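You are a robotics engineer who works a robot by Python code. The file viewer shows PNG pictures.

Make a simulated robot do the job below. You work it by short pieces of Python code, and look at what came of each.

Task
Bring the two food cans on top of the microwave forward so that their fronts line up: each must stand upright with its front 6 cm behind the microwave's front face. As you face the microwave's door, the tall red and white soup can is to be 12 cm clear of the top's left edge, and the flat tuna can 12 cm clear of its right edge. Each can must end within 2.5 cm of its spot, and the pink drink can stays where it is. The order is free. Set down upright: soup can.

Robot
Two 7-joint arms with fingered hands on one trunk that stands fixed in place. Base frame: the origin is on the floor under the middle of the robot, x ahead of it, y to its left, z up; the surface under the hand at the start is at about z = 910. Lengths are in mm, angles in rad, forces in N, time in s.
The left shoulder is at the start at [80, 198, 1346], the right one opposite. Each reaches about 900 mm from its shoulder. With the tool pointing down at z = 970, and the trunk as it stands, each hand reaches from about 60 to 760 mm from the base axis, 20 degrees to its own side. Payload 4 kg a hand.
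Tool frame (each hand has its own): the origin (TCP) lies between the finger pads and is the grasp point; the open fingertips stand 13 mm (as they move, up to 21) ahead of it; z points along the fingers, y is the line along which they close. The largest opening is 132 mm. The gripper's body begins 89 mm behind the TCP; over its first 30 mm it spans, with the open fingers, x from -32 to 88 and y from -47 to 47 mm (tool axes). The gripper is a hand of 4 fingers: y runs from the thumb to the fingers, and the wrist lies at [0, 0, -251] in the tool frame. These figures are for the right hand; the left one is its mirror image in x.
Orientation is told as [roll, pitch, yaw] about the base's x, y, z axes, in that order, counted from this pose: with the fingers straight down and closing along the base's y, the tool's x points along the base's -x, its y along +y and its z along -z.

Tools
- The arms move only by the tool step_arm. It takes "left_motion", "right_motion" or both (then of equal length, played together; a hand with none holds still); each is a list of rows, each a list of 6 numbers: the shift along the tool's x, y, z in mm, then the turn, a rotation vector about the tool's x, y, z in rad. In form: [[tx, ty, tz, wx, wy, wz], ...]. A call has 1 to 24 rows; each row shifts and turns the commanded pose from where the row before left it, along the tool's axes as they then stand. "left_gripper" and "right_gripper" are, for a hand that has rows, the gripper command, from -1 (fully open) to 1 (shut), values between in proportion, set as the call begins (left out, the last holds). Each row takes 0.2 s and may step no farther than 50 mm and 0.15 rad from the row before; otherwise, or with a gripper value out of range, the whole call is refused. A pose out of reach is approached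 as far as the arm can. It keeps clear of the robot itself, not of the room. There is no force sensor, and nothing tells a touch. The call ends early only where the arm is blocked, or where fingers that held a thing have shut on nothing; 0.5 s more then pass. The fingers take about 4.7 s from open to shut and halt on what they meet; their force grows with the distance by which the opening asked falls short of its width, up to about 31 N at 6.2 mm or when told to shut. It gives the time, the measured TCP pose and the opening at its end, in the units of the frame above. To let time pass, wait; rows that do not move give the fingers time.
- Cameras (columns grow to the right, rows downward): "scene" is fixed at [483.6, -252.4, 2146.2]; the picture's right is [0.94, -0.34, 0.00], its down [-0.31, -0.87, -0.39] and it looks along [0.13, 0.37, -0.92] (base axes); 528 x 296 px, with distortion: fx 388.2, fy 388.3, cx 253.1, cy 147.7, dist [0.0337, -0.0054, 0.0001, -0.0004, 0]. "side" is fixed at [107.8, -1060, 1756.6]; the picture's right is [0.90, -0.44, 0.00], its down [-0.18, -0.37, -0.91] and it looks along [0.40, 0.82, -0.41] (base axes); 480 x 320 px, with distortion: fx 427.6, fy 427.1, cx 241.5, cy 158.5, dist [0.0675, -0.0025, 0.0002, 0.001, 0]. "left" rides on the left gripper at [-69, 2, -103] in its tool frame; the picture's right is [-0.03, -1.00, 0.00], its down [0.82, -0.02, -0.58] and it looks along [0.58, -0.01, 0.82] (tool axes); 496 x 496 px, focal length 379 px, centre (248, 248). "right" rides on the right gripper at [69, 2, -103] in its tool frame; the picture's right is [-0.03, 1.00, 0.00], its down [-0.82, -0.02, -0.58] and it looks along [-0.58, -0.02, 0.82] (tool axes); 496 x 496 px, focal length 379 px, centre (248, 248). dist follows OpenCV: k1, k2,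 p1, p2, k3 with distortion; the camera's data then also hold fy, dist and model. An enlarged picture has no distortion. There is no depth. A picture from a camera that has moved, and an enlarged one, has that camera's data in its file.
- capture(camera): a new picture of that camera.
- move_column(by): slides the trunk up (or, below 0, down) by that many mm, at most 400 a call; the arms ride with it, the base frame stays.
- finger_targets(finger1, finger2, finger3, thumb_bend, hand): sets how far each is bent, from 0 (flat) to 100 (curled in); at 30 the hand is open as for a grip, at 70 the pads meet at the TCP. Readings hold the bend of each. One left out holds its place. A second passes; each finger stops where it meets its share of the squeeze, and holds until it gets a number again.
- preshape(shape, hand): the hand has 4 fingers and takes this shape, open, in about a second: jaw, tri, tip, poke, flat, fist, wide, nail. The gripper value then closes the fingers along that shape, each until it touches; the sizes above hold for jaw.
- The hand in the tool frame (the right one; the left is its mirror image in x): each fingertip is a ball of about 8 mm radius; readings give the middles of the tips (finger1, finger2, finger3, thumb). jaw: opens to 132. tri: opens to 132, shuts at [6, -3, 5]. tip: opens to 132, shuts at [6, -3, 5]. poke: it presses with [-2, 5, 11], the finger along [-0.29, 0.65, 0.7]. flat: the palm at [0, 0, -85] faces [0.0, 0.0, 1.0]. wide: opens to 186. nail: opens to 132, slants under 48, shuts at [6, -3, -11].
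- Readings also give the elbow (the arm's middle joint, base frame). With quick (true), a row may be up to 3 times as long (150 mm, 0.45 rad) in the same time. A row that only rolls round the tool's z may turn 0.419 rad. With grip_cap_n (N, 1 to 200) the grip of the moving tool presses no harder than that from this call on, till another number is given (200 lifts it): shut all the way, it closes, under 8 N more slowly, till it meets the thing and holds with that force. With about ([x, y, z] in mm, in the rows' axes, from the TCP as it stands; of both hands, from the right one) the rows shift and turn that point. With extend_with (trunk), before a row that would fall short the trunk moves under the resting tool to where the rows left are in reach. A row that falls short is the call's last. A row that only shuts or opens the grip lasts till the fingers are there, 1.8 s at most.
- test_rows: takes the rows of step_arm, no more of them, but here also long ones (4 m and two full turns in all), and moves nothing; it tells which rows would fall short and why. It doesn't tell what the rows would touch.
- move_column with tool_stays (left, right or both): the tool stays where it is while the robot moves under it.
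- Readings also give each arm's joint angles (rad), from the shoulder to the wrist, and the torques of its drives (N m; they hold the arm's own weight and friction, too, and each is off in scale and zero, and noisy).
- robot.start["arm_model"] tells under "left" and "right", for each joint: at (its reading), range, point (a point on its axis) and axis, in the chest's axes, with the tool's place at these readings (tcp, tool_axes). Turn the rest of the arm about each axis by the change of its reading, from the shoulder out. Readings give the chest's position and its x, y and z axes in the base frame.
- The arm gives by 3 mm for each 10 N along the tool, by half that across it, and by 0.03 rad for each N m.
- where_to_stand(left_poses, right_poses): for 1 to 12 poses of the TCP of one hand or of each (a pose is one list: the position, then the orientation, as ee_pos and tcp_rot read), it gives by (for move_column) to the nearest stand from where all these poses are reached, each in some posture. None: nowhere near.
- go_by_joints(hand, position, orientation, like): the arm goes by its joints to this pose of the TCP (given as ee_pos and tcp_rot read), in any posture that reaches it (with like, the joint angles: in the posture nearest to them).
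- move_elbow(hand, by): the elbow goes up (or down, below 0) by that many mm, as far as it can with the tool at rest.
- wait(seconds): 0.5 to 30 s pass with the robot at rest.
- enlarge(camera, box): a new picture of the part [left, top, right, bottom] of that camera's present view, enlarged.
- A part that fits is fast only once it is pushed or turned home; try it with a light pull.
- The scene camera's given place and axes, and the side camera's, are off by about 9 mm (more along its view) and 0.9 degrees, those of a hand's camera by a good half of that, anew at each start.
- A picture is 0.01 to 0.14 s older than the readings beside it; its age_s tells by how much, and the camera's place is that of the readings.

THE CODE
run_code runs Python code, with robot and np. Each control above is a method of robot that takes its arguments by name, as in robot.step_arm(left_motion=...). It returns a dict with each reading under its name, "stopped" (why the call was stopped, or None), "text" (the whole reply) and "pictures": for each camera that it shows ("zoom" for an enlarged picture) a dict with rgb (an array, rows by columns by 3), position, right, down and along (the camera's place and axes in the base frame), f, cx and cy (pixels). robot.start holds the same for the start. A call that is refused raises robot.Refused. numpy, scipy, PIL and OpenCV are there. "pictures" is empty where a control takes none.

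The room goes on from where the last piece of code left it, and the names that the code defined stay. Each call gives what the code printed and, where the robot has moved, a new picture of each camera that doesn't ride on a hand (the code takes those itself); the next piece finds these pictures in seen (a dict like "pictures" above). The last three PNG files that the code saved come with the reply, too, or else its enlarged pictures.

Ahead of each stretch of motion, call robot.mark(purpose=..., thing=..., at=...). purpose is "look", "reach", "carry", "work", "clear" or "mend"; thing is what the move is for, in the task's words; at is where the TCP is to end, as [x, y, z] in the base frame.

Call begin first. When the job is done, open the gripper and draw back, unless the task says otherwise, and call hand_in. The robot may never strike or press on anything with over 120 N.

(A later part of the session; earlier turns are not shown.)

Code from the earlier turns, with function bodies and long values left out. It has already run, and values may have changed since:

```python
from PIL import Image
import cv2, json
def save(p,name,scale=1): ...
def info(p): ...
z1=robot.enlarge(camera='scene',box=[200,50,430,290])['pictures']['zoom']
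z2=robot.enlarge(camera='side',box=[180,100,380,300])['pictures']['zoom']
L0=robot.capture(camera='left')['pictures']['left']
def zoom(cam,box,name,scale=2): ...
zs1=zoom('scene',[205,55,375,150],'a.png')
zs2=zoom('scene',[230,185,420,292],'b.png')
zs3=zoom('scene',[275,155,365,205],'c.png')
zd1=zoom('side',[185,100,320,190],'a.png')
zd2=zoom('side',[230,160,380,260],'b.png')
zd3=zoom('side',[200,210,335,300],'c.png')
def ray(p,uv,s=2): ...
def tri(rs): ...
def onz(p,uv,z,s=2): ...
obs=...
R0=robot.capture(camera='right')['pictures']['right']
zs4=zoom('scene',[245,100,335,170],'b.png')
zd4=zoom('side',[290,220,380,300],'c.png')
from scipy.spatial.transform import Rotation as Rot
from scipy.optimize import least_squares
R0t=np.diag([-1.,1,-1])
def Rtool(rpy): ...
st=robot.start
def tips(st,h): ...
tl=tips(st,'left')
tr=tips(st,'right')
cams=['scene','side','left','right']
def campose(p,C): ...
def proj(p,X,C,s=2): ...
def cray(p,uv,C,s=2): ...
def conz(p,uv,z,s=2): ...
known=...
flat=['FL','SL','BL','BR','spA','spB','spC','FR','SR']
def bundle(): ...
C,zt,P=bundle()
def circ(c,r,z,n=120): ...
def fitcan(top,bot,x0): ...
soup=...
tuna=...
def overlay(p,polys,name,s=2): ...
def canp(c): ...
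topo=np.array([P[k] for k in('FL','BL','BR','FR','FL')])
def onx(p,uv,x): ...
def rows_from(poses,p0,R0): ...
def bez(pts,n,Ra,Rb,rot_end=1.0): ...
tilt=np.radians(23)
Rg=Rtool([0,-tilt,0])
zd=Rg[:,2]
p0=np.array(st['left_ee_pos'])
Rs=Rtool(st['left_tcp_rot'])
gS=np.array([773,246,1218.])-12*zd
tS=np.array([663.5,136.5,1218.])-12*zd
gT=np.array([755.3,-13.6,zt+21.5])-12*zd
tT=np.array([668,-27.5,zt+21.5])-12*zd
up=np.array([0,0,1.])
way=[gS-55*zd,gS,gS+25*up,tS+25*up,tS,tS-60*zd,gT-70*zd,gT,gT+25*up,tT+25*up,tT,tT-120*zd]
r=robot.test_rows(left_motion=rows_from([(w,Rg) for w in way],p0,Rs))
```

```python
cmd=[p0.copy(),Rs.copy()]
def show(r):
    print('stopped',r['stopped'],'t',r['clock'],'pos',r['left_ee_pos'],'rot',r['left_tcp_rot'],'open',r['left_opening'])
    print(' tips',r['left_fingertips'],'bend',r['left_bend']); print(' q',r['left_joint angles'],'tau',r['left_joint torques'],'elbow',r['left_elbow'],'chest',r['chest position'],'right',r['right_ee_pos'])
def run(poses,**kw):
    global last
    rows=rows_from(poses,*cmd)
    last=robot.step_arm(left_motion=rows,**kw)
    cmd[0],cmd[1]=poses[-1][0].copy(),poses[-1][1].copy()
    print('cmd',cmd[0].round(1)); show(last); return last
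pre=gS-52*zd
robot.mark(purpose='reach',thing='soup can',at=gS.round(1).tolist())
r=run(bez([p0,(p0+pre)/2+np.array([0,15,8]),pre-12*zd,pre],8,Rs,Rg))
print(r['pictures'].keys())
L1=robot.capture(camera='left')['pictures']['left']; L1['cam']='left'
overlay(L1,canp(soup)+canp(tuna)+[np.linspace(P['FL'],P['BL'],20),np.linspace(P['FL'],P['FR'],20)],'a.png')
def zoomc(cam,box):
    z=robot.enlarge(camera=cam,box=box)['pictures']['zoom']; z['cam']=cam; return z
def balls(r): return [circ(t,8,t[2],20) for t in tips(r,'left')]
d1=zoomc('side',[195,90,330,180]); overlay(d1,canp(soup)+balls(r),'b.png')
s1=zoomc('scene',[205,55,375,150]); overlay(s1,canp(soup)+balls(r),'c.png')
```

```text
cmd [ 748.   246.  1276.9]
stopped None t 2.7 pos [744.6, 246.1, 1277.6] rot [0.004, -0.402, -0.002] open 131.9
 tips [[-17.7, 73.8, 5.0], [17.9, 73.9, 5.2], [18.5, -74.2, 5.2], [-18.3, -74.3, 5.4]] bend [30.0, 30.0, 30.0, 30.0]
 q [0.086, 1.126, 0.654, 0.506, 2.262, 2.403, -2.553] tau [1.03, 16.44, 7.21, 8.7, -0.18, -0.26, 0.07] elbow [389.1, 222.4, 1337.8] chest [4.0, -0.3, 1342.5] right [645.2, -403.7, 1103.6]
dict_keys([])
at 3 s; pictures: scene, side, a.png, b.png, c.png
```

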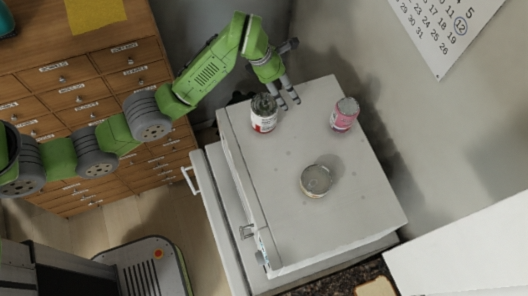

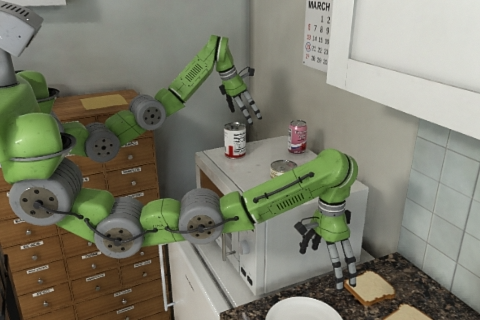

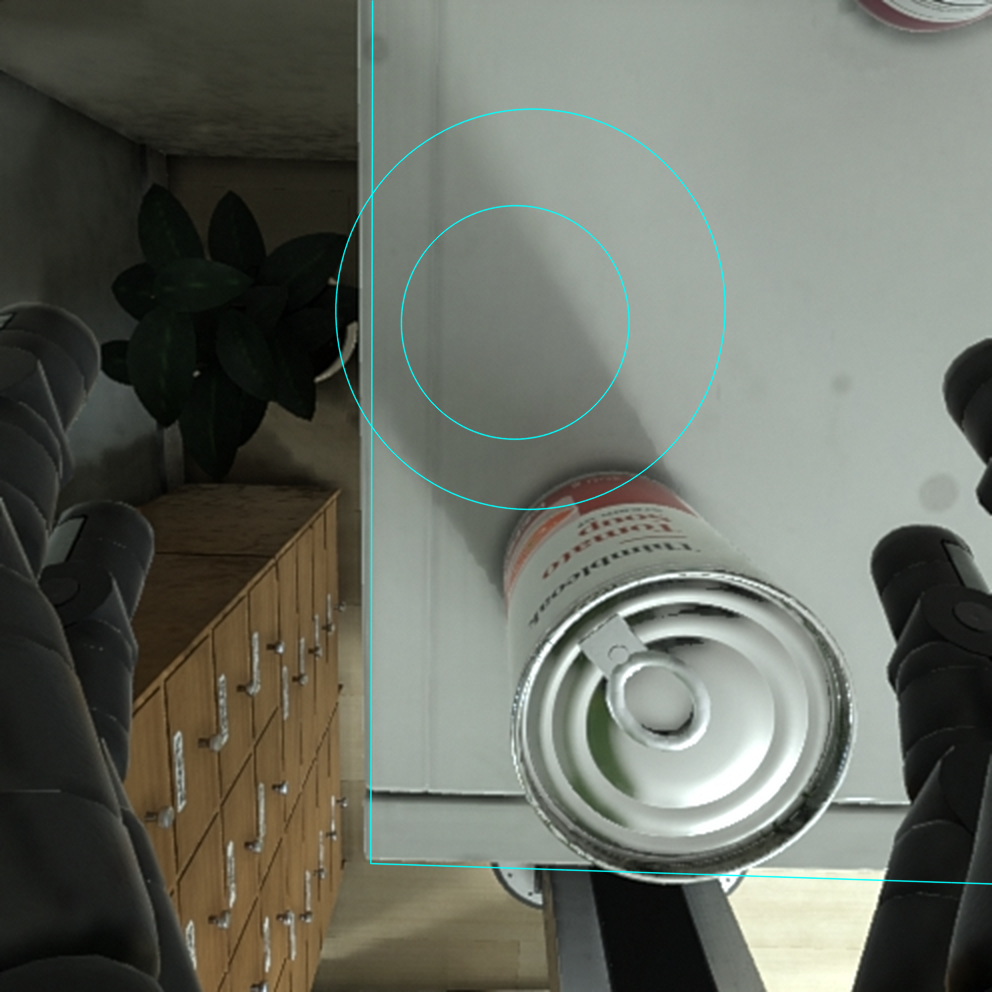

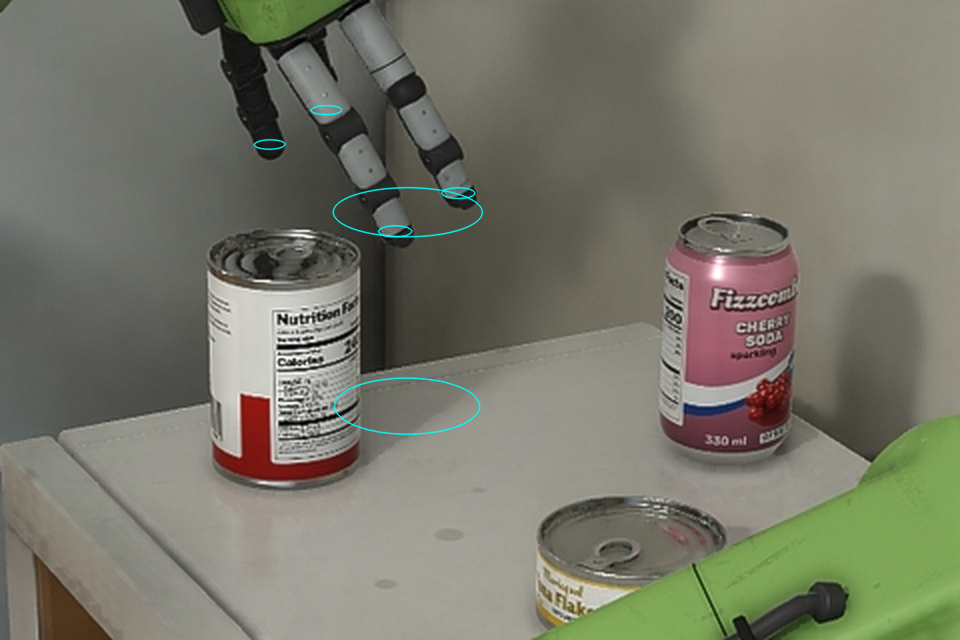

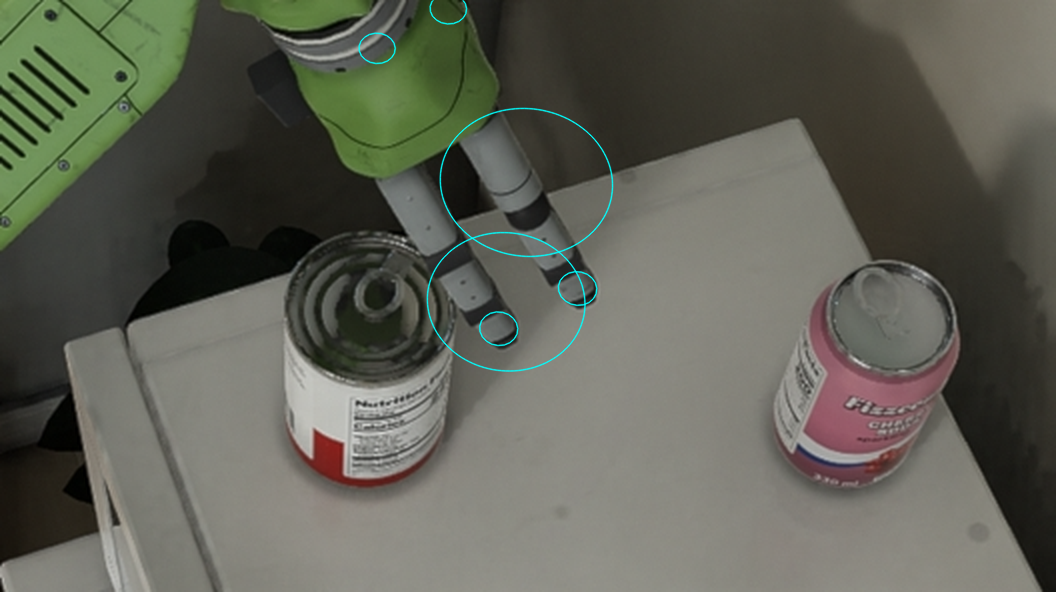

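```python
tl1=tips(r,'left')
known+= [(d1,(269,143),tl1[1]),(d1,(396,230),tl1[2]),(d1,(459,192),tl1[3]),(s1,(498,328),tl1[2]),(s1,(577,288),tl1[3])]
obs['FL'].append((L1,(364,861))); obs['SL'].append((L1,(364,790)))
obs['spA'].append((L1,(938,492))); obs['spC'].append((L1,(841,383)))
obs['spD']=[(L1,(374,49)),(s1,(628,176))]; flat.append('spD')
obs['soup2']=[(d1,(284,257)),(s1,(370,308))]
C,zt,P=bundle()
soup2=fitcan([(L1,[(510,722),(857,722),(690,569),(680,885),(562,614),(808,616),(560,836)]),(d1,[(206,257),(361,257),(285,228)]),(s1,[(284,305),(370,230),(375,386)])],[(s1,[(365,489)]),(d1,[(286,490)]),(L1,[(610,472),(504,570),(540,497)])],[685,210,37,1246])
tuna=fitcan([(zs3,[(480,109),(680,295),(304,280),(500,470),(620,160),(625,420),(355,160)]),(zd1,[(608,468),(703,424),(798,462)])],[(zs3,[(480,509),(287,330),(350,462)])],[755,-14,42,1175])
L1b=robot.capture(camera='left')['pictures']['left']; L1b['cam']='left'
overlay(L1b,canp(soup2)+[np.linspace(P['FL'],P['BL'],20),np.linspace(P['FL'],P['FR'],20)],'a.png')
s2=zoomc('scene',[205,80,405,205]); overlay(s2,canp(soup2)+canp(tuna),'b.png')
```

```text
cost 25.9624886099333 146 zt 1138.3833434309636 0.7053789065228797
scene [  3.7   3.1 -17.9] [-0.09  0.1  -0.26]
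side [ 6.8  2.8 -4.5] [ 0.01 -0.65  0.05]
left [-7.3 -2.8  1.9] [-0.05  0.02 -0.62]
right [-0.  0.  0.] [ 0. -0.  0.]
FL [ 565.8  295.4 1137.1] [1.  1.1 1. ] [[-0.1, -1.8], [-1.7, -4.1], [-0.5, 0.1], [3.4, -0.4]]
SL [ 596.8  295.1 1137.7] [0.9 1.1 1. ] [[-0.3, -0.8], [-1.6, -2.4], [-2.1, -1.4], [3.8, 0.8]]
BL [ 950.2  294.7 1138.1] [1.6 1.9 1.2] [[1.5, 0.7], [-1.8, -1.3]]
BR [ 946.  -192.6 1138.7] [1.5 1.5 1.1] [[-0.0, -0.7], [0.1, 1.4]]
spB [ 669.1   59.6 1138.5] [0.7 0.8 0.7] [[-0.2, 0.9], [0.2, 0.0], [-1.1, -1.0]]
spA [ 720.2   94.1 1138.5] [0.6 0.7 0.7] [[0.4, 0.8], [-1.8, -2.0], [0.7, 0.6], [1.0, 2.8]]
spC [ 757.3  133.7 1138.3] [0.7 0.8 0.7] [[1.0, -0.8], [1.3, 0.1], [-0.1, 1.9]]
souptop [ 774.4  246.  1246.2] [1.3 2.  2. ] [[-1.8, -0.2], [2.1, -0.1]]
tunatop [ 755.5  -14.5 1175.5] [0.9 1.1 1.6] [[-0.1, -0.0], [0.2, -0.0]]
pinktop [ 893.9  127.5 1252.7] [1.5 1.7 1.9] [[0.1, 0.0], [-0.1, 0.0]]
FR [ 564.8 -189.8 1138.4] [1.6 1.6 1.2] [[0.0, -0.0]]
SR [ 593.9 -190.3 1138.4] [1.5 1.6 1.2] [[0.0, -0.0]]
FRb [ 567.  -190.6  865.1] [1.8 2.2 2.7] [[-0.4, -0.0], [0.3, -0.0]]
SRb [ 597.6 -190.8  863.1] [1.8 2.2 2.7] [[-0.5, -0.0], [0.4, -0.0]]
spD [ 855.6  292.6 1138.4] [0.9 0.9 0.8] [[0.6, -0.8], [-1.6, -0.4]]
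soup2 [ 686.7  208.5 1247. ] [1.2 1.8 1.8] [[-1.2, 0.0], [1.1, 0.1]]
[[-1.8, 1.2], [0.9, 1.3], [-1.0, 0.6], [-0.9, 1.2], [0.2, -1.5], [0.5, -1.6], [0.2, 0.6], [0.1, -0.4], [1.7, -2.2], [0.3, -0.7], [-0.2, 6.6], [1.6, -6.8], [-4.0, -3.2], [0.5, 1.1], [-1.1, 1.0], [-1.0, 1.0], [-0.0, 0.9], [-0.4, 0.9]]
[ 686.9  208.8   37.6 1248.2] [-0.3 -2.1  1.5 -2.7 -3.2  3.8  4.4  0.  -1.5 -0.8 -0.1 -0.4 -2.4  2.6
 -0.8 -0.5  0.8 -1.2]
[ 755.9  -13.8   42.5 1176.2] [ 0.5  1.  -0.8 -3.6 -2.7  2.1  1.8 -0.6 -1.5 -0.3  1.9  0.6 -0.3]
at 3 s; pictures: a.png, b.png
```

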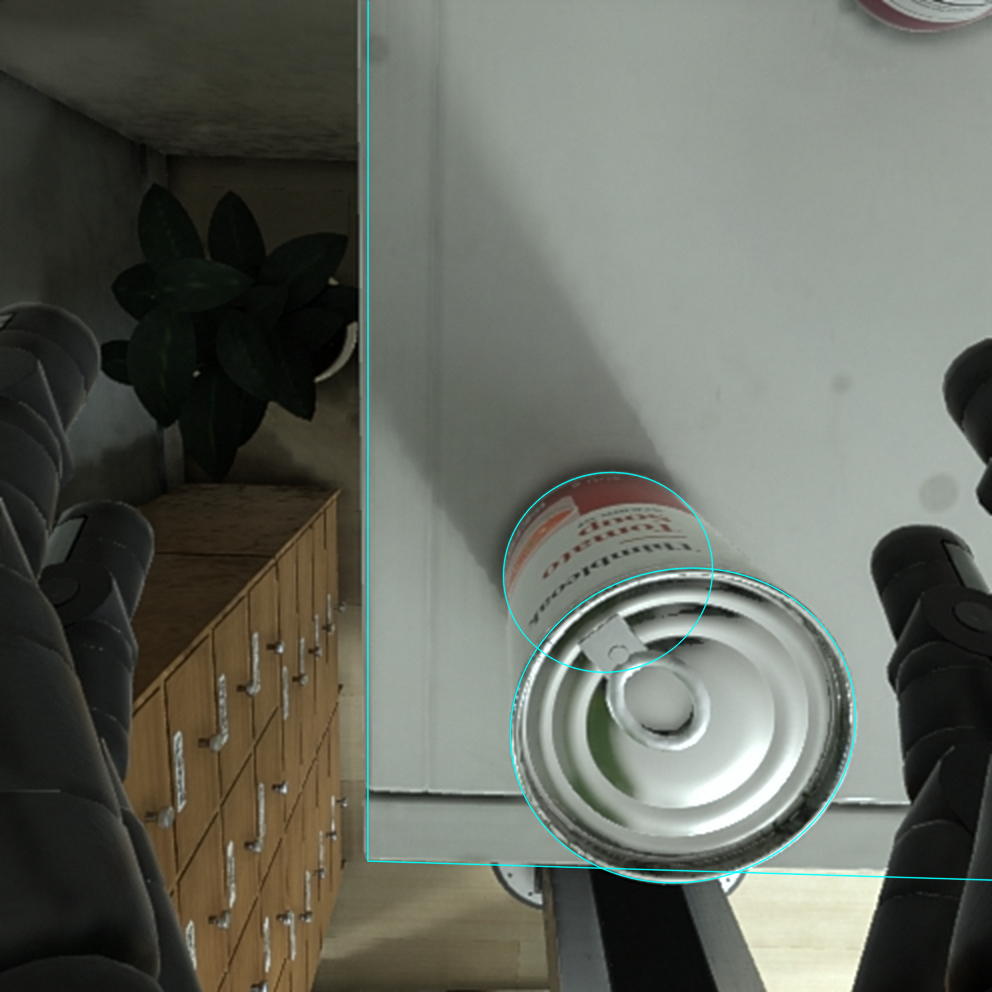

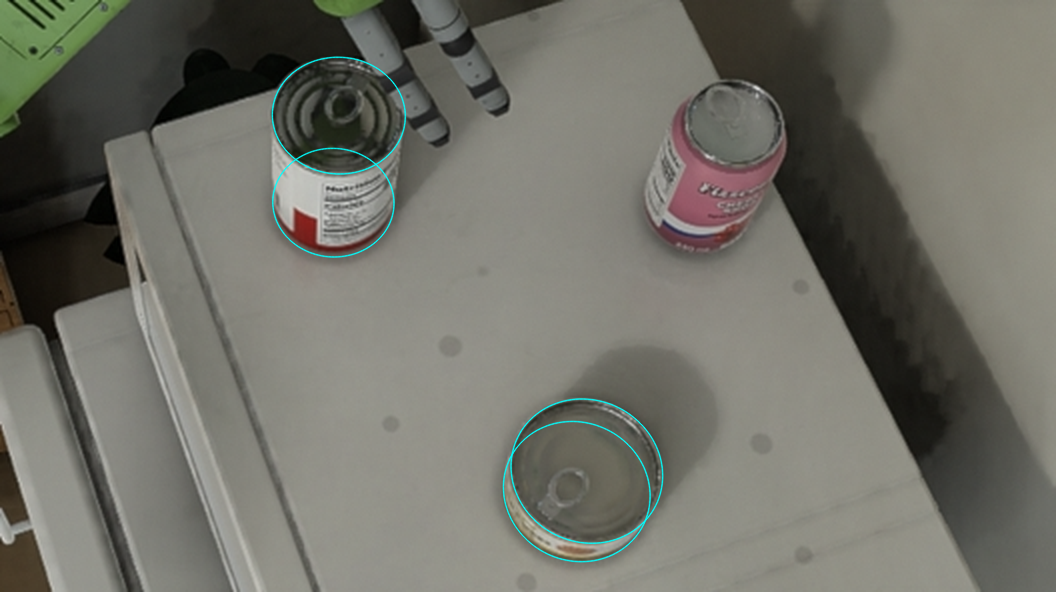

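```python
def rebase(): cmd[0]=np.array(last['left_ee_pos'],float)
def clear(poses,can,half=74):
    m=1e9
    for p,R in poses:
        for sx in(-18,18):
            for sy in(-1,1):
                ch=np.array([[sx,sy*half,5+(74-half)*0.3],[sx,sy*(half*0.67+20),-17],[sx,sy*(half*0.35+31),-47],[sx,sy*28,-86]])
                for a,b in zip(ch[:-1],ch[1:]):
                    for X in np.linspace(a,b,6):
                        X=p+R@X; dr=np.hypot(*(X[:2]-can[:2]))-can[2]; dz=X[2]-can[3]
                        m=min(m,(np.hypot(max(dr,0),max(dz,0)))-10)
    return m
rebase()
gS=np.array([soup2[0],soup2[1],1219.])-12*zd
path=bez([cmd[0],[725,212,1284],[668,209,1282],gS],8,Rg,Rg)
c=clear(path,soup2,65); print('clearance',c)
assert c>6
robot.mark(purpose='reach',thing='soup can',at=gS.round(1).tolist())
r=run(path,left_gripper=-0.72)
L2=robot.capture(camera='left')['pictures']['left']; L2['cam']='left'
overlay(L2,canp(soup2),'a.png')
d2=zoomc('side',[185,95,320,185]); overlay(d2,canp(soup2)+balls(r),'b.png')
```

```text
clearance 12.008068083611914
cmd [ 682.2  208.8 1230. ]
stopped None t 4.6 pos [682.3, 206.9, 1229.2] rot [0.004, -0.402, -0.001] open 112.1
 tips [[-18.1, 64.3, 6.2], [18.2, 63.4, 6.6], [17.9, -64.1, 5.9], [-17.7, -64.0, 4.9]] bend [36.0, 36.0, 36.0, 37.0]
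 q [0.019, 0.618, 1.22, 0.473, 2.199, 2.452, -2.536] tau [1.25, 14.12, 7.07, 8.33, -0.12, -0.2, 0.02] elbow [326.9, 201.5, 1285.9] chest [3.8, -0.5, 1342.9] right [645.2, -403.7, 1103.3]
at 5 s; pictures: scene, side, a.png, b.png
```

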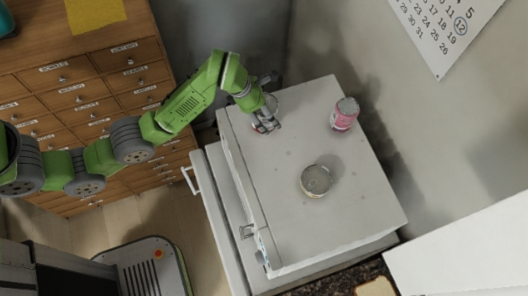

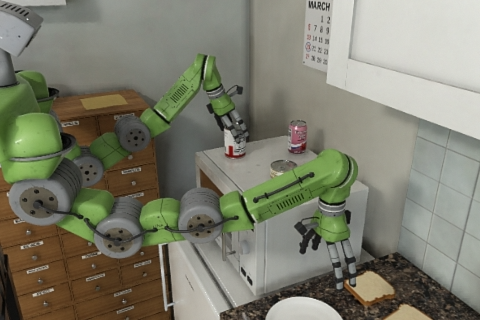

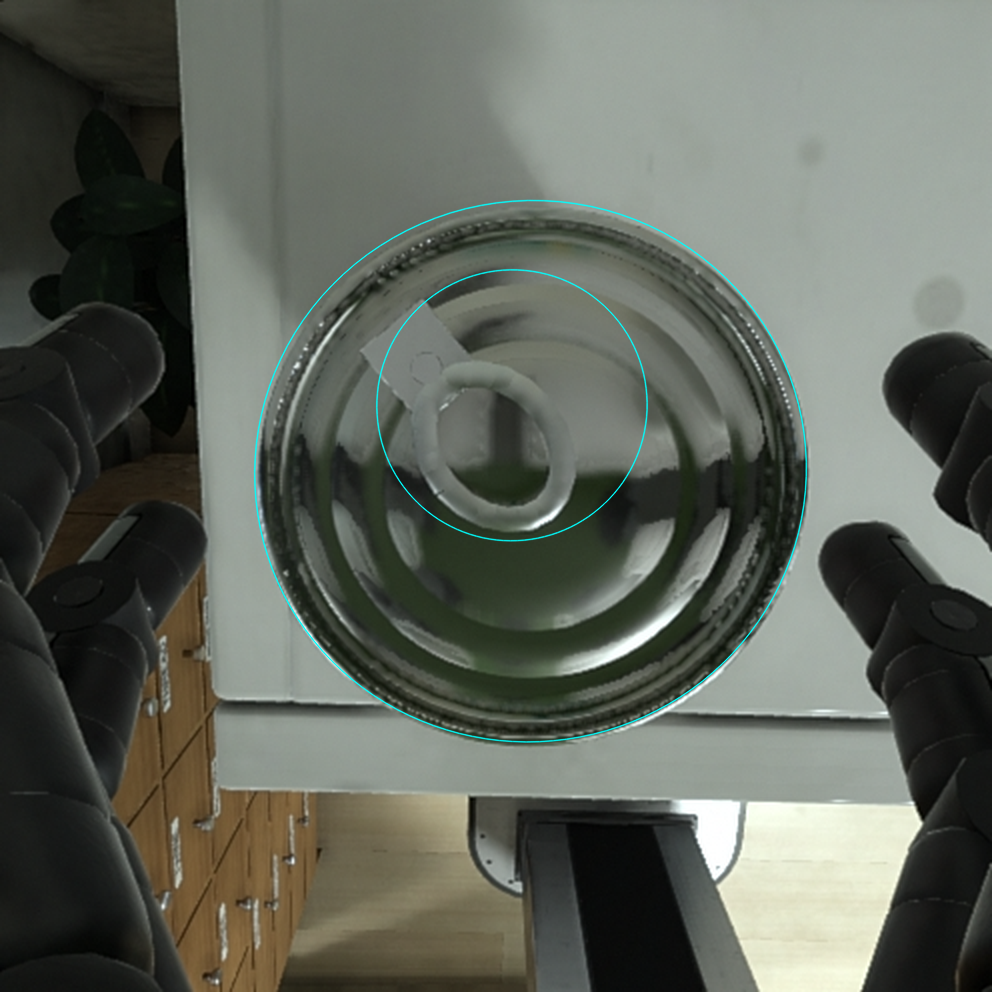

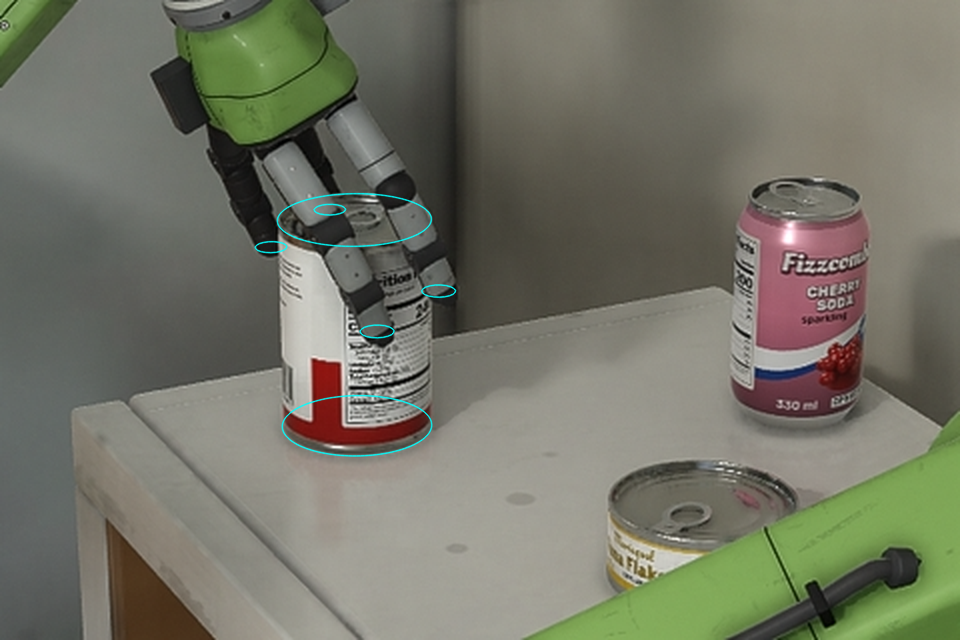

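```python
r=last=robot.step_arm(left_motion=[[0]*6],left_gripper=1); show(r)
L3=robot.capture(camera='left')['pictures']['left']; L3['cam']='left'
overlay(L3,canp(soup2),'a.png')
d3=zoomc('side',[185,95,320,185]); overlay(d3,canp(soup2)+balls(r),'b.png')
```

```text
stopped None t 8.3 pos [682.7, 207.4, 1229.2] rot [0.004, -0.398, -0.003] open 60.4
 tips [[-17.8, 38.0, 4.9], [17.7, 36.7, 5.4], [18.3, -37.7, 5.1], [-19.1, -39.0, 4.9]] bend [52.0, 53.0, 52.0, 51.0]
 q [0.021, 0.625, 1.218, 0.468, 2.197, 2.456, -2.539] tau [1.49, 14.53, 8.31, 10.62, -0.18, -0.5, 0.05] elbow [327.5, 203.3, 1283.0] chest [4.0, -0.5, 1342.8] right [645.4, -403.8, 1103.3]
at 8 s; pictures: scene, side, a.png, b.png
```

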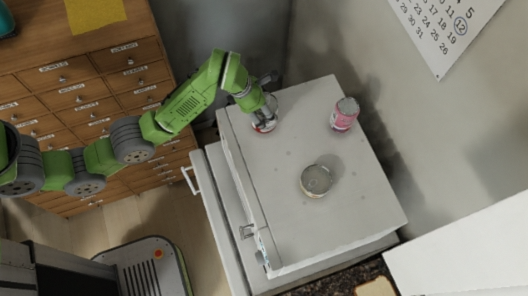

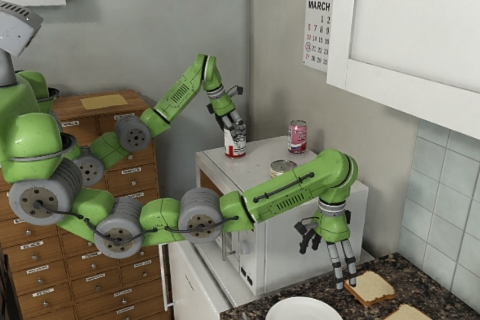

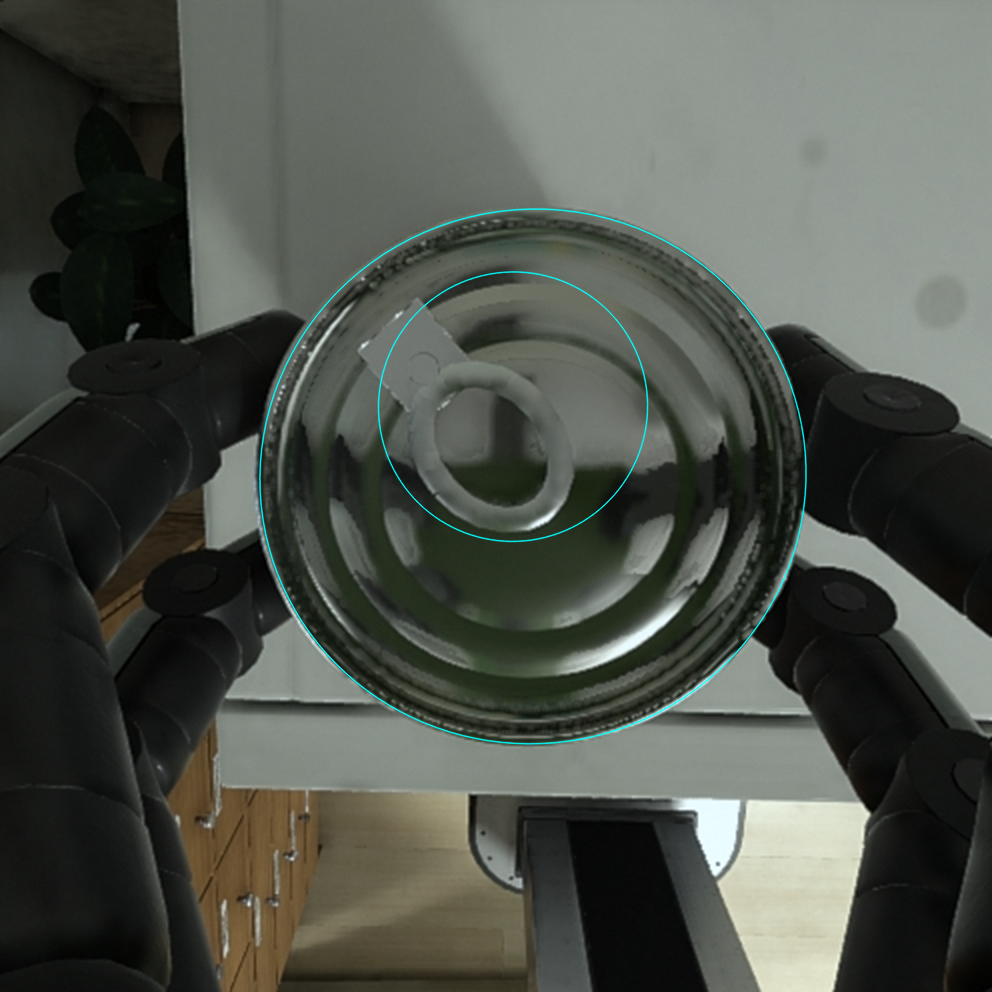

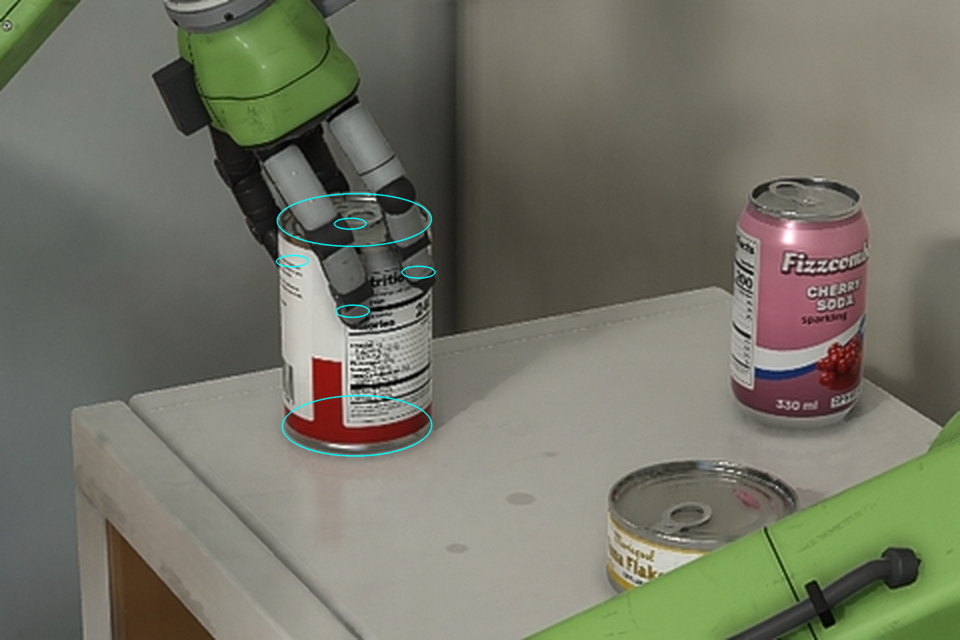

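```python
rebase(); gp=cmd[0].copy()
spotS=np.array([565.7+60+37.5,296.2-120-37.5])
tS=gp+np.r_[spotS-soup2[:2],0]
robot.mark(purpose='carry',thing='soup can',at=tS.round(1).tolist())
r=run(bez([gp,gp+40*up,tS+42*up,tS+9*up],9,Rg,Rg))
d=np.array(r['left_ee_pos'])-gp
held=[X+d for X in canp(soup2)]
L4=robot.capture(camera='left')['pictures']['left']; L4['cam']='left'
overlay(L4,held,'a.png')
d4=zoomc('side',[185,100,320,190]); overlay(d4,held+[circ(spotS,37.5,zt)],'b.png')
```

```text
cmd [ 659.   137.3 1238.2]
stopped None t 10.5 pos [658.8, 136.1, 1241.0] rot [0.004, -0.402, -0.001] open 60.4
 tips [[-17.8, 38.0, 4.9], [17.7, 36.7, 5.4], [18.3, -37.7, 5.1], [-19.1, -39.0, 4.9]] bend [52.0, 53.0, 52.0, 51.0]
 q [-0.126, 0.543, 1.386, 0.393, 2.119, 2.478, -2.443] tau [1.35, 15.03, 7.9, 9.66, -0.25, -0.4, 0.09] elbow [308.7, 169.1, 1293.3] chest [5.7, -0.8, 1343.5] right [645.3, -403.9, 1103.0]
at 11 s; pictures: scene, side, a.png, b.png
```

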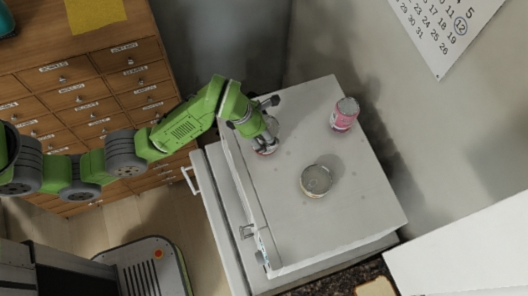

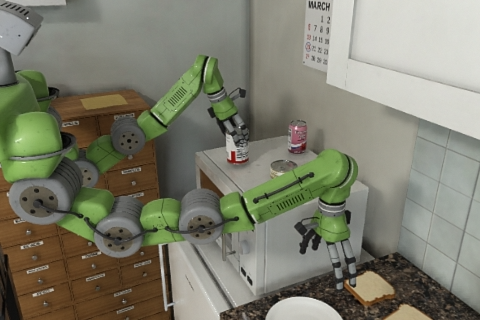

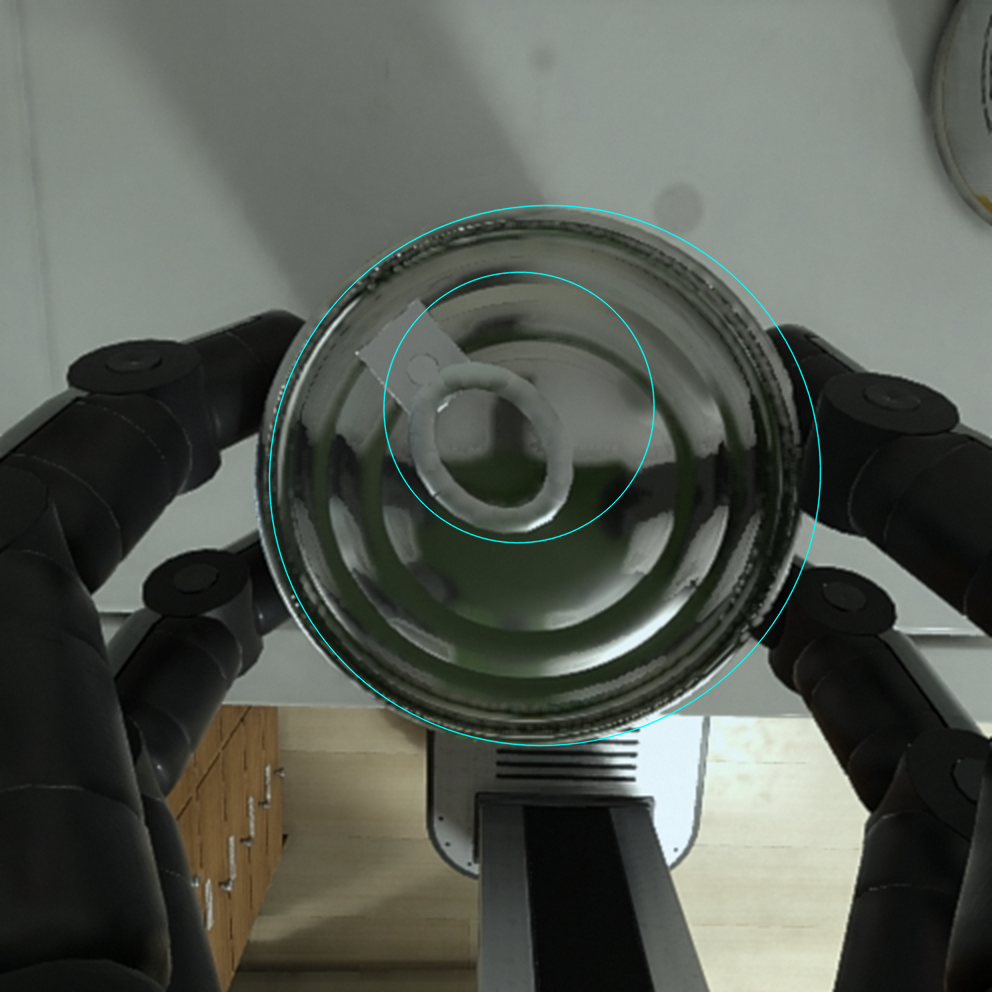

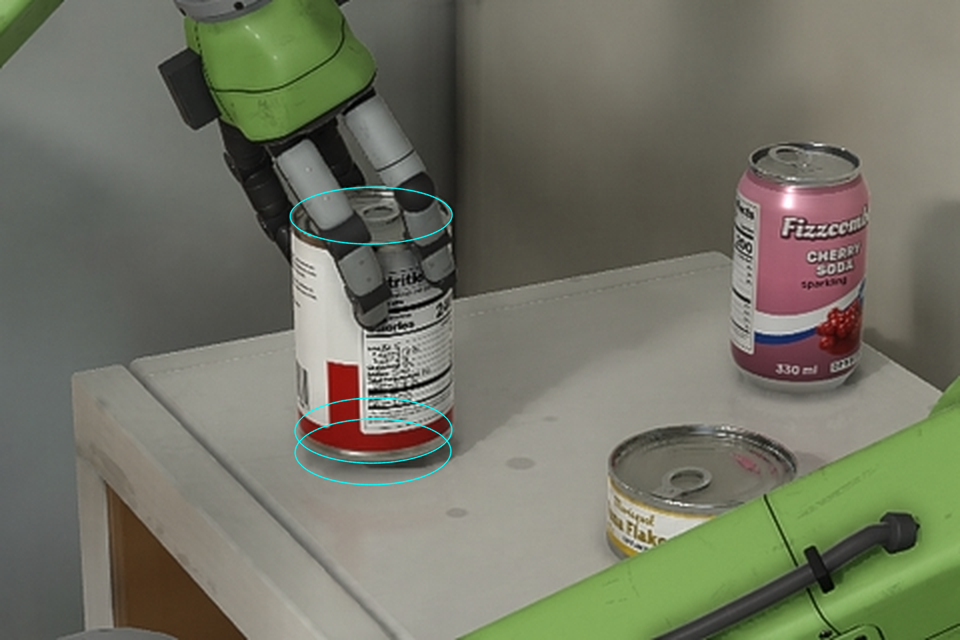

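```python
rebase()
r=run(bez([cmd[0],tS],3,Rg,Rg))
d=np.array(r['left_ee_pos'])-gp
d5=zoomc('side',[200,120,290,180]); overlay(d5,[circ(spotS,37.5,zt)[:60]],'b.png')
L5=robot.capture(camera='left')['pictures']['left']; L5['cam']='left'
overlay(L5,canp(tuna),'a.png')
```

```text
cmd [ 659.   137.3 1229.2]
stopped None t 11.4 pos [660.5, 139.2, 1230.7] rot [0.004, -0.402, -0.001] open 60.4
 tips [[-17.8, 38.0, 4.9], [17.7, 36.7, 5.4], [18.3, -37.7, 5.1], [-19.1, -39.0, 4.9]] bend [52.0, 53.0, 52.0, 51.0]
 q [-0.122, 0.508, 1.381, 0.422, 2.136, 2.457, -2.431] tau [1.38, 15.0, 7.43, 9.05, -0.41, -0.43, 0.07] elbow [306.6, 167.0, 1283.6] chest [5.5, -0.9, 1343.5] right [645.1, -404.0, 1103.0]
at 11 s; pictures: scene, side, b.png, a.png
```

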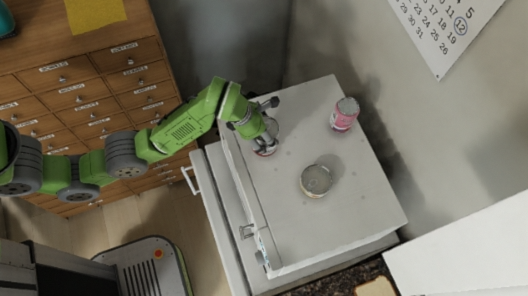

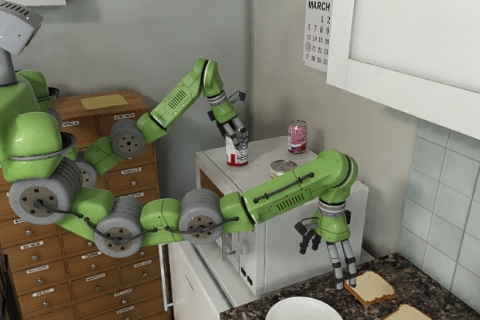

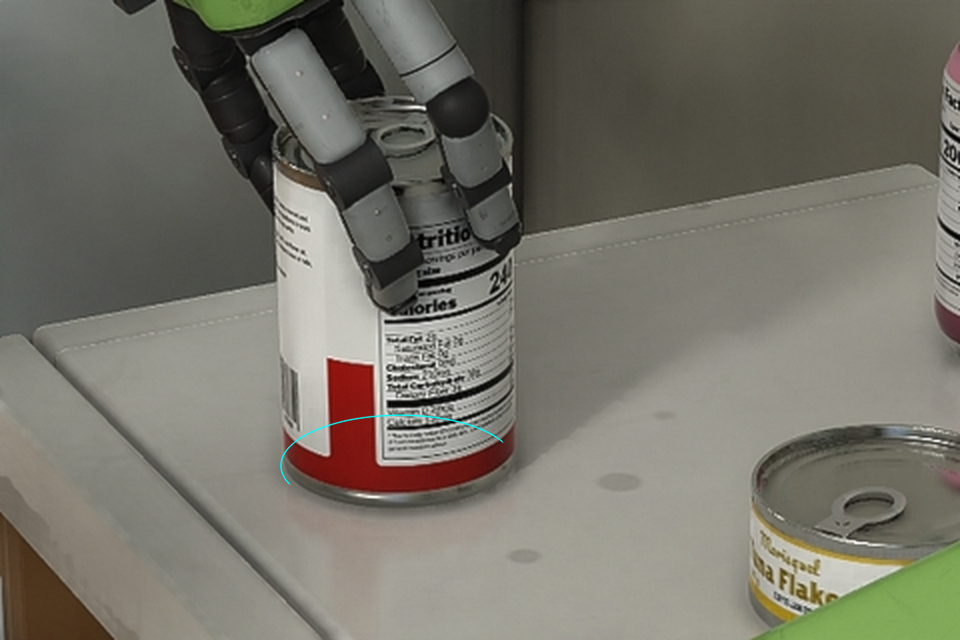

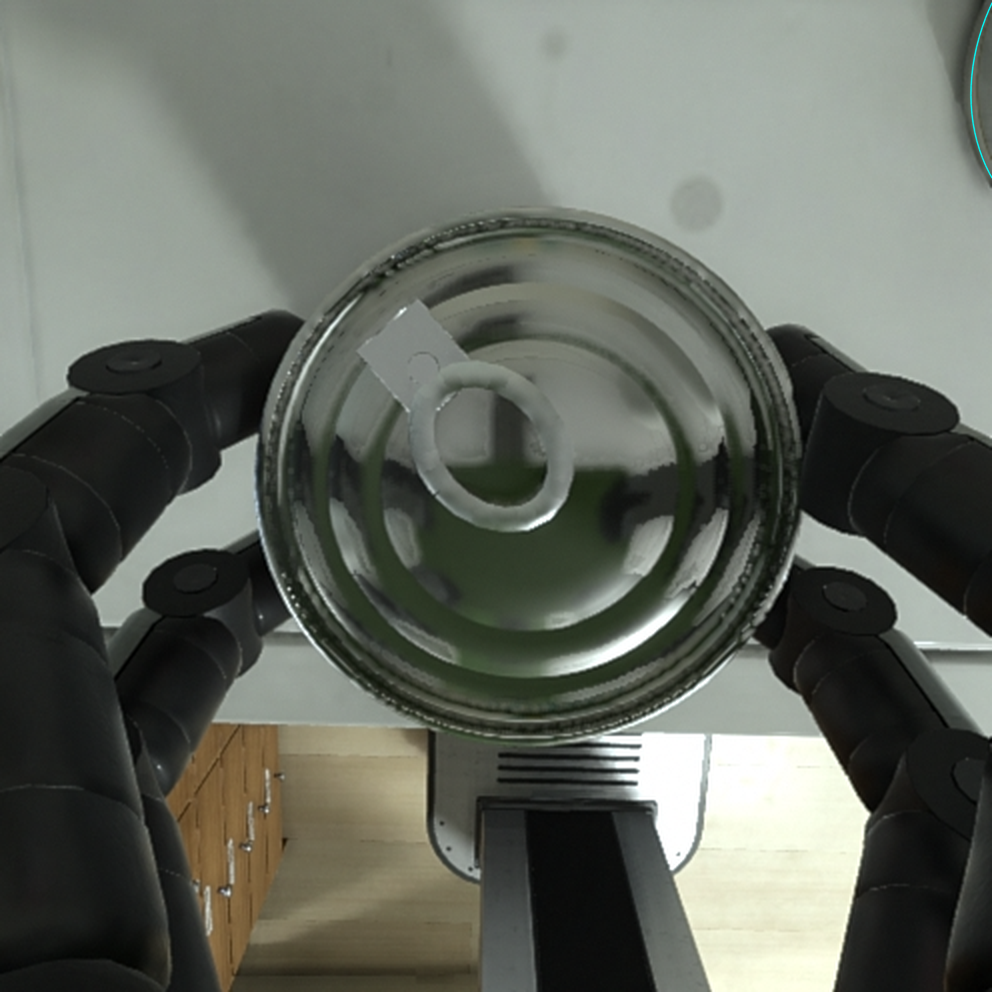

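```python
rebase()
gT=np.array([tuna[0],tuna[1]+0.5,zt+22])-5*zd
preT=gT-50*zd
a=cmd[0]-1.2*up
path=bez([a,a+[0,0,85],a+[35,-10,95],preT-110*zd,preT],13,Rg,Rg)
soupN=np.r_[soup2[:2]+d[:2],37.5,1248]
print([round(clear([p],soupN,64),1) for p in path],[round(clear([p],tuna,64),1) for p in path])
print(np.round([p for p,_ in path]))
assert clear(bez([a,a+[0,0,85],a+[35,-10,95],preT-110*zd,preT],60,Rg,Rg),soupN,64)>10
robot.mark(purpose='clear',thing='soup can',at=path[3][0].round(1).tolist())
r=run([(a,Rg)]*4,left_gripper=-0.72)
if r['left_opening']<100:
    r=run([(a,Rg)],left_gripper=-0.72)
assert r['left_opening']>95
robot.mark(purpose='reach',thing='tuna can',at=gT.round(1).tolist())
r=run(path)
L6=robot.capture(camera='left')['pictures']['left']; L6['cam']='left'
overlay(L6,canp(tuna)+canp(soupN),'a.png')
s6=zoomc('scene',[205,90,405,215]); overlay(s6,canp(soupN)+canp(tuna),'b.png')
d6=zoomc('side',[185,100,320,190]); overlay(d6,canp(soupN)+canp(tuna)+balls(r),'c.png')
```

```text
[np.float64(15.3), np.float64(16.8), np.float64(15.4), np.float64(22.6), np.float64(32.2), np.float64(32.6), np.float64(25.1), np.float64(18.5), np.float64(29.1), np.float64(41.3), np.float64(49.0), np.float64(53.1), np.float64(54.7)] [np.float64(85.9), np.float64(95.0), np.float64(107.5), np.float64(119.4), np.float64(120.1), np.float64(112.2), np.float64(101.2), np.float64(87.7), np.float64(72.3), np.float64(56.4), np.float64(42.1), np.float64(31.7), np.float64(26.2)]
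[[ 661.  139. 1237.]
 [ 661.  139. 1252.]
 [ 664.  136. 1271.]
 [ 671.  127. 1292.]
 [ 680.  106. 1305.]
 [ 689.   79. 1305.]
 [ 696.   52. 1298.]
 [ 703.   27. 1284.]
 [ 711.    8. 1267.]
 [ 719.   -5. 1249.]
 [ 726.  -11. 1231.]
 [ 731.  -13. 1218.]
 [ 734.  -13. 1211.]]
cmd [ 660.5  139.2 1229.5]
stopped None t 12.6 pos [658.6, 139.4, 1226.9] rot [0.004, -0.402, -0.001] open 95.9
 tips [[-18.2, 57.9, 4.9], [18.4, 58.8, 6.6], [18.3, -59.2, 6.3], [-19.2, -61.0, 4.3]] bend [39.0, 39.0, 39.0, 41.0]
 q [-0.122, 0.496, 1.384, 0.429, 2.138, 2.456, -2.428] tau [0.76, 13.06, 6.89, 7.78, -0.25, -0.2, 0.08] elbow [304.4, 172.3, 1281.3] chest [4.7, -0.9, 1343.5] right [644.9, -404.0, 1103.0]
cmd [ 660.5  139.2 1229.5]
stopped None t 13.1 pos [658.6, 139.4, 1227.0] rot [0.004, -0.402, -0.001] open 111.3
 tips [[-18.6, 63.7, 5.1], [17.5, 64.8, 5.7], [18.5, -64.6, 6.1], [-17.1, -65.5, 5.4]] bend [36.0, 36.0, 36.0, 37.0]
 q [-0.122, 0.496, 1.384, 0.429, 2.138, 2.456, -2.428] tau [1.38, 13.33, 7.14, 8.06, -0.13, -0.21, 0.06] elbow [304.4, 172.3, 1281.3] chest [4.7, -0.9, 1343.5] right [644.9, -404.0, 1102.9]
cmd [ 734.4  -13.3 1211. ]
stopped None t 16.6 pos [733.6, -12.3, 1206.6] rot [0.004, -0.402, -0.001] open 111.4
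 tips [[-18.6, 63.7, 5.1], [17.5, 64.8, 5.7], [18.5, -64.6, 6.1], [-17.1, -65.5, 5.4]] bend [36.0, 36.0, 36.0, 37.0]
 q [-0.363, 1.047, 0.641, 0.424, 2.255, 2.143, -2.002] tau [1.01, 16.68, 7.67, 9.48, -0.37, -0.28, 0.07] elbow [370.9, 89.5, 1315.3] chest [6.1, -2.9, 1343.8] right [645.2, -404.3, 1102.9]
at 17 s; pictures: scene, side, a.png, b.png, c.png
```

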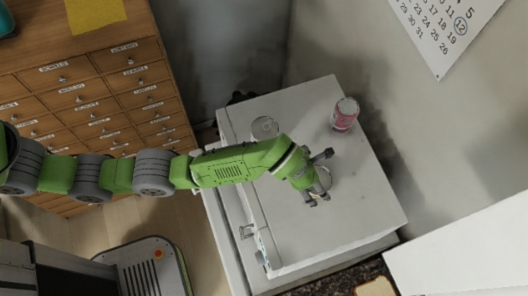

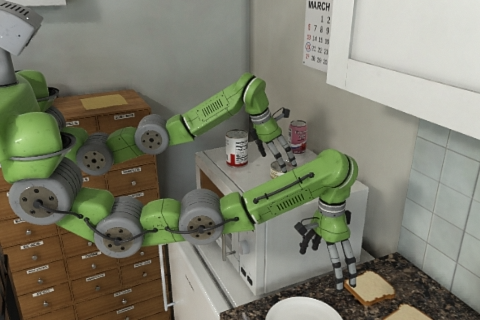

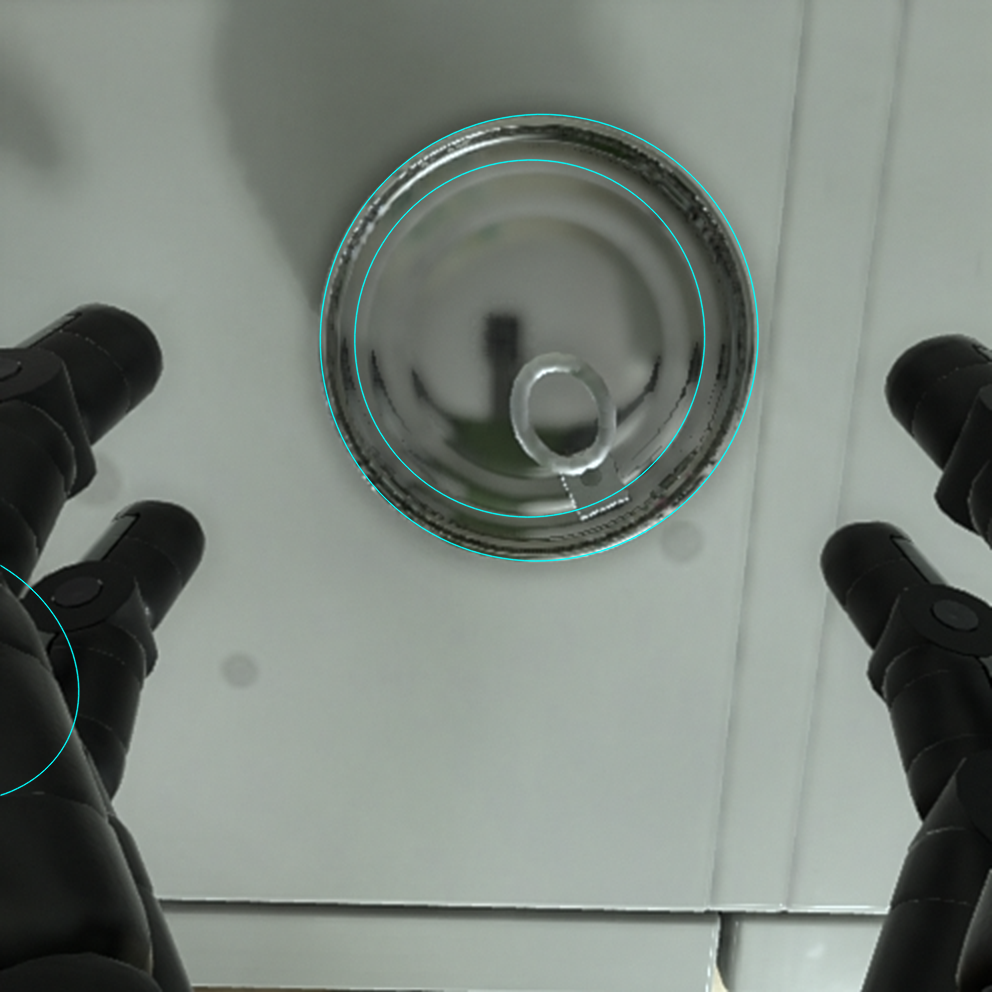

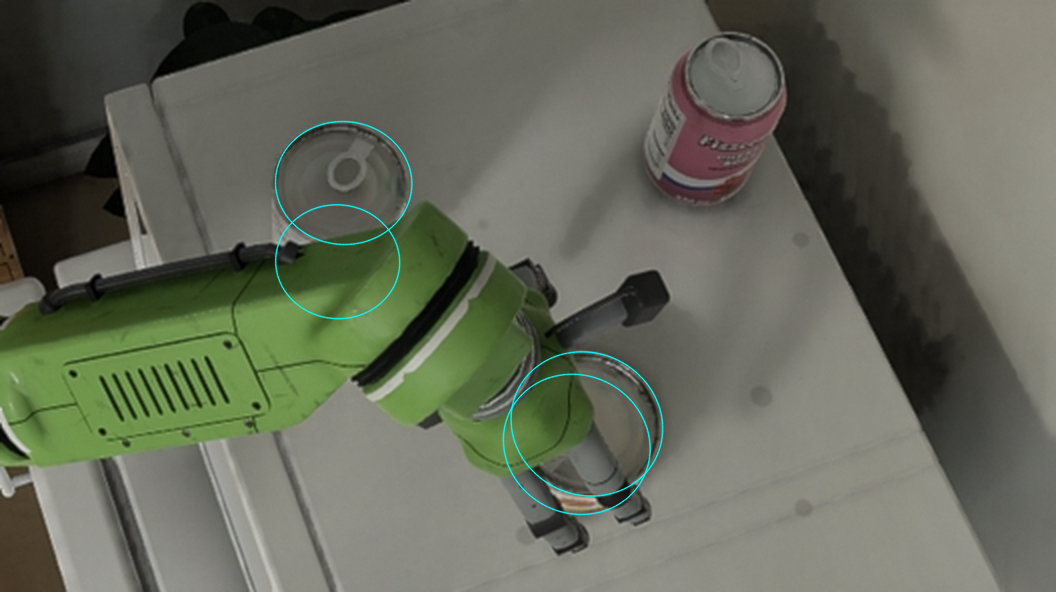

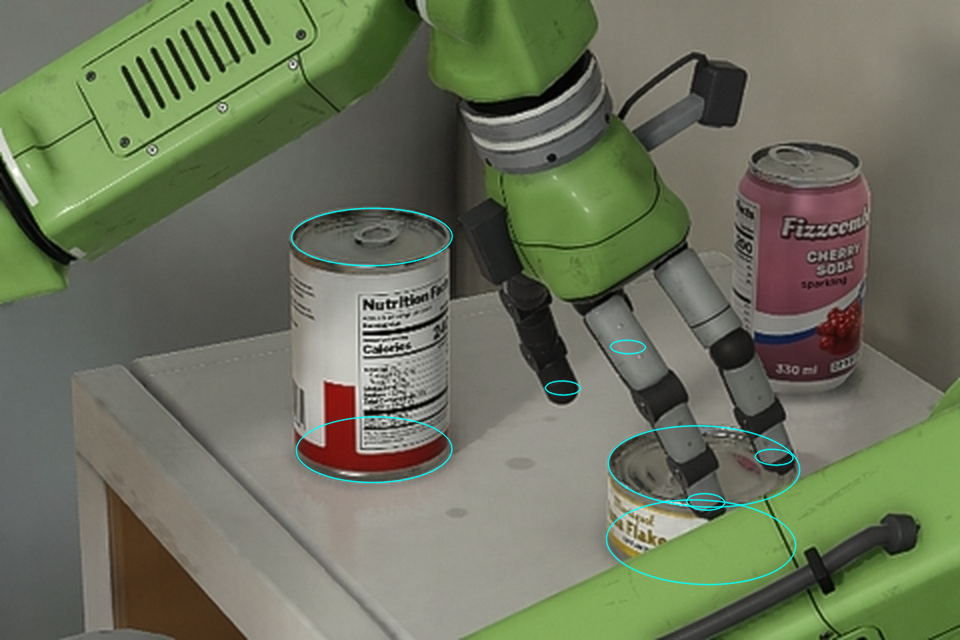

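```python
cmd[0]=0.7*np.array(last['left_ee_pos'])+0.3*(cmd[0]+[-1.9,0.2,-2.5])
gT=np.array([tuna[0],tuna[1],zt+22.5])-5*zd
r=run(bez([cmd[0],gT],5,Rg,Rg))
L7=robot.capture(camera='left')['pictures']['left']; L7['cam']='left'
overlay(L7,canp(tuna),'a.png')
print([t.round(1) for t in tips(r,'left')])
```

```text
cmd [ 754.   -13.8 1165.5]
stopped None t 18.0 pos [755.8, -13.0, 1166.9] rot [0.004, -0.402, -0.001] open 111.4
 tips [[-18.6, 63.7, 5.1], [17.5, 64.8, 5.7], [18.5, -64.6, 6.1], [-17.1, -65.5, 5.4]] bend [36.0, 36.0, 36.0, 37.0]
 q [-0.353, 1.098, 0.478, 0.433, 2.346, 1.991, -1.909] tau [0.57, 17.18, 8.59, 9.29, -0.31, -0.39, 0.04] elbow [377.6, 86.4, 1304.8] chest [6.2, -2.9, 1343.8] right [645.2, -404.3, 1102.8]
[array([ 774.9,   50.7, 1169.7]), array([ 741.9,   51.8, 1155. ]), array([ 741.2,  -77.6, 1153.8]), array([ 773.7,  -78.5, 1168.4])]
at 18 s; pictures: scene, side, a.png
```

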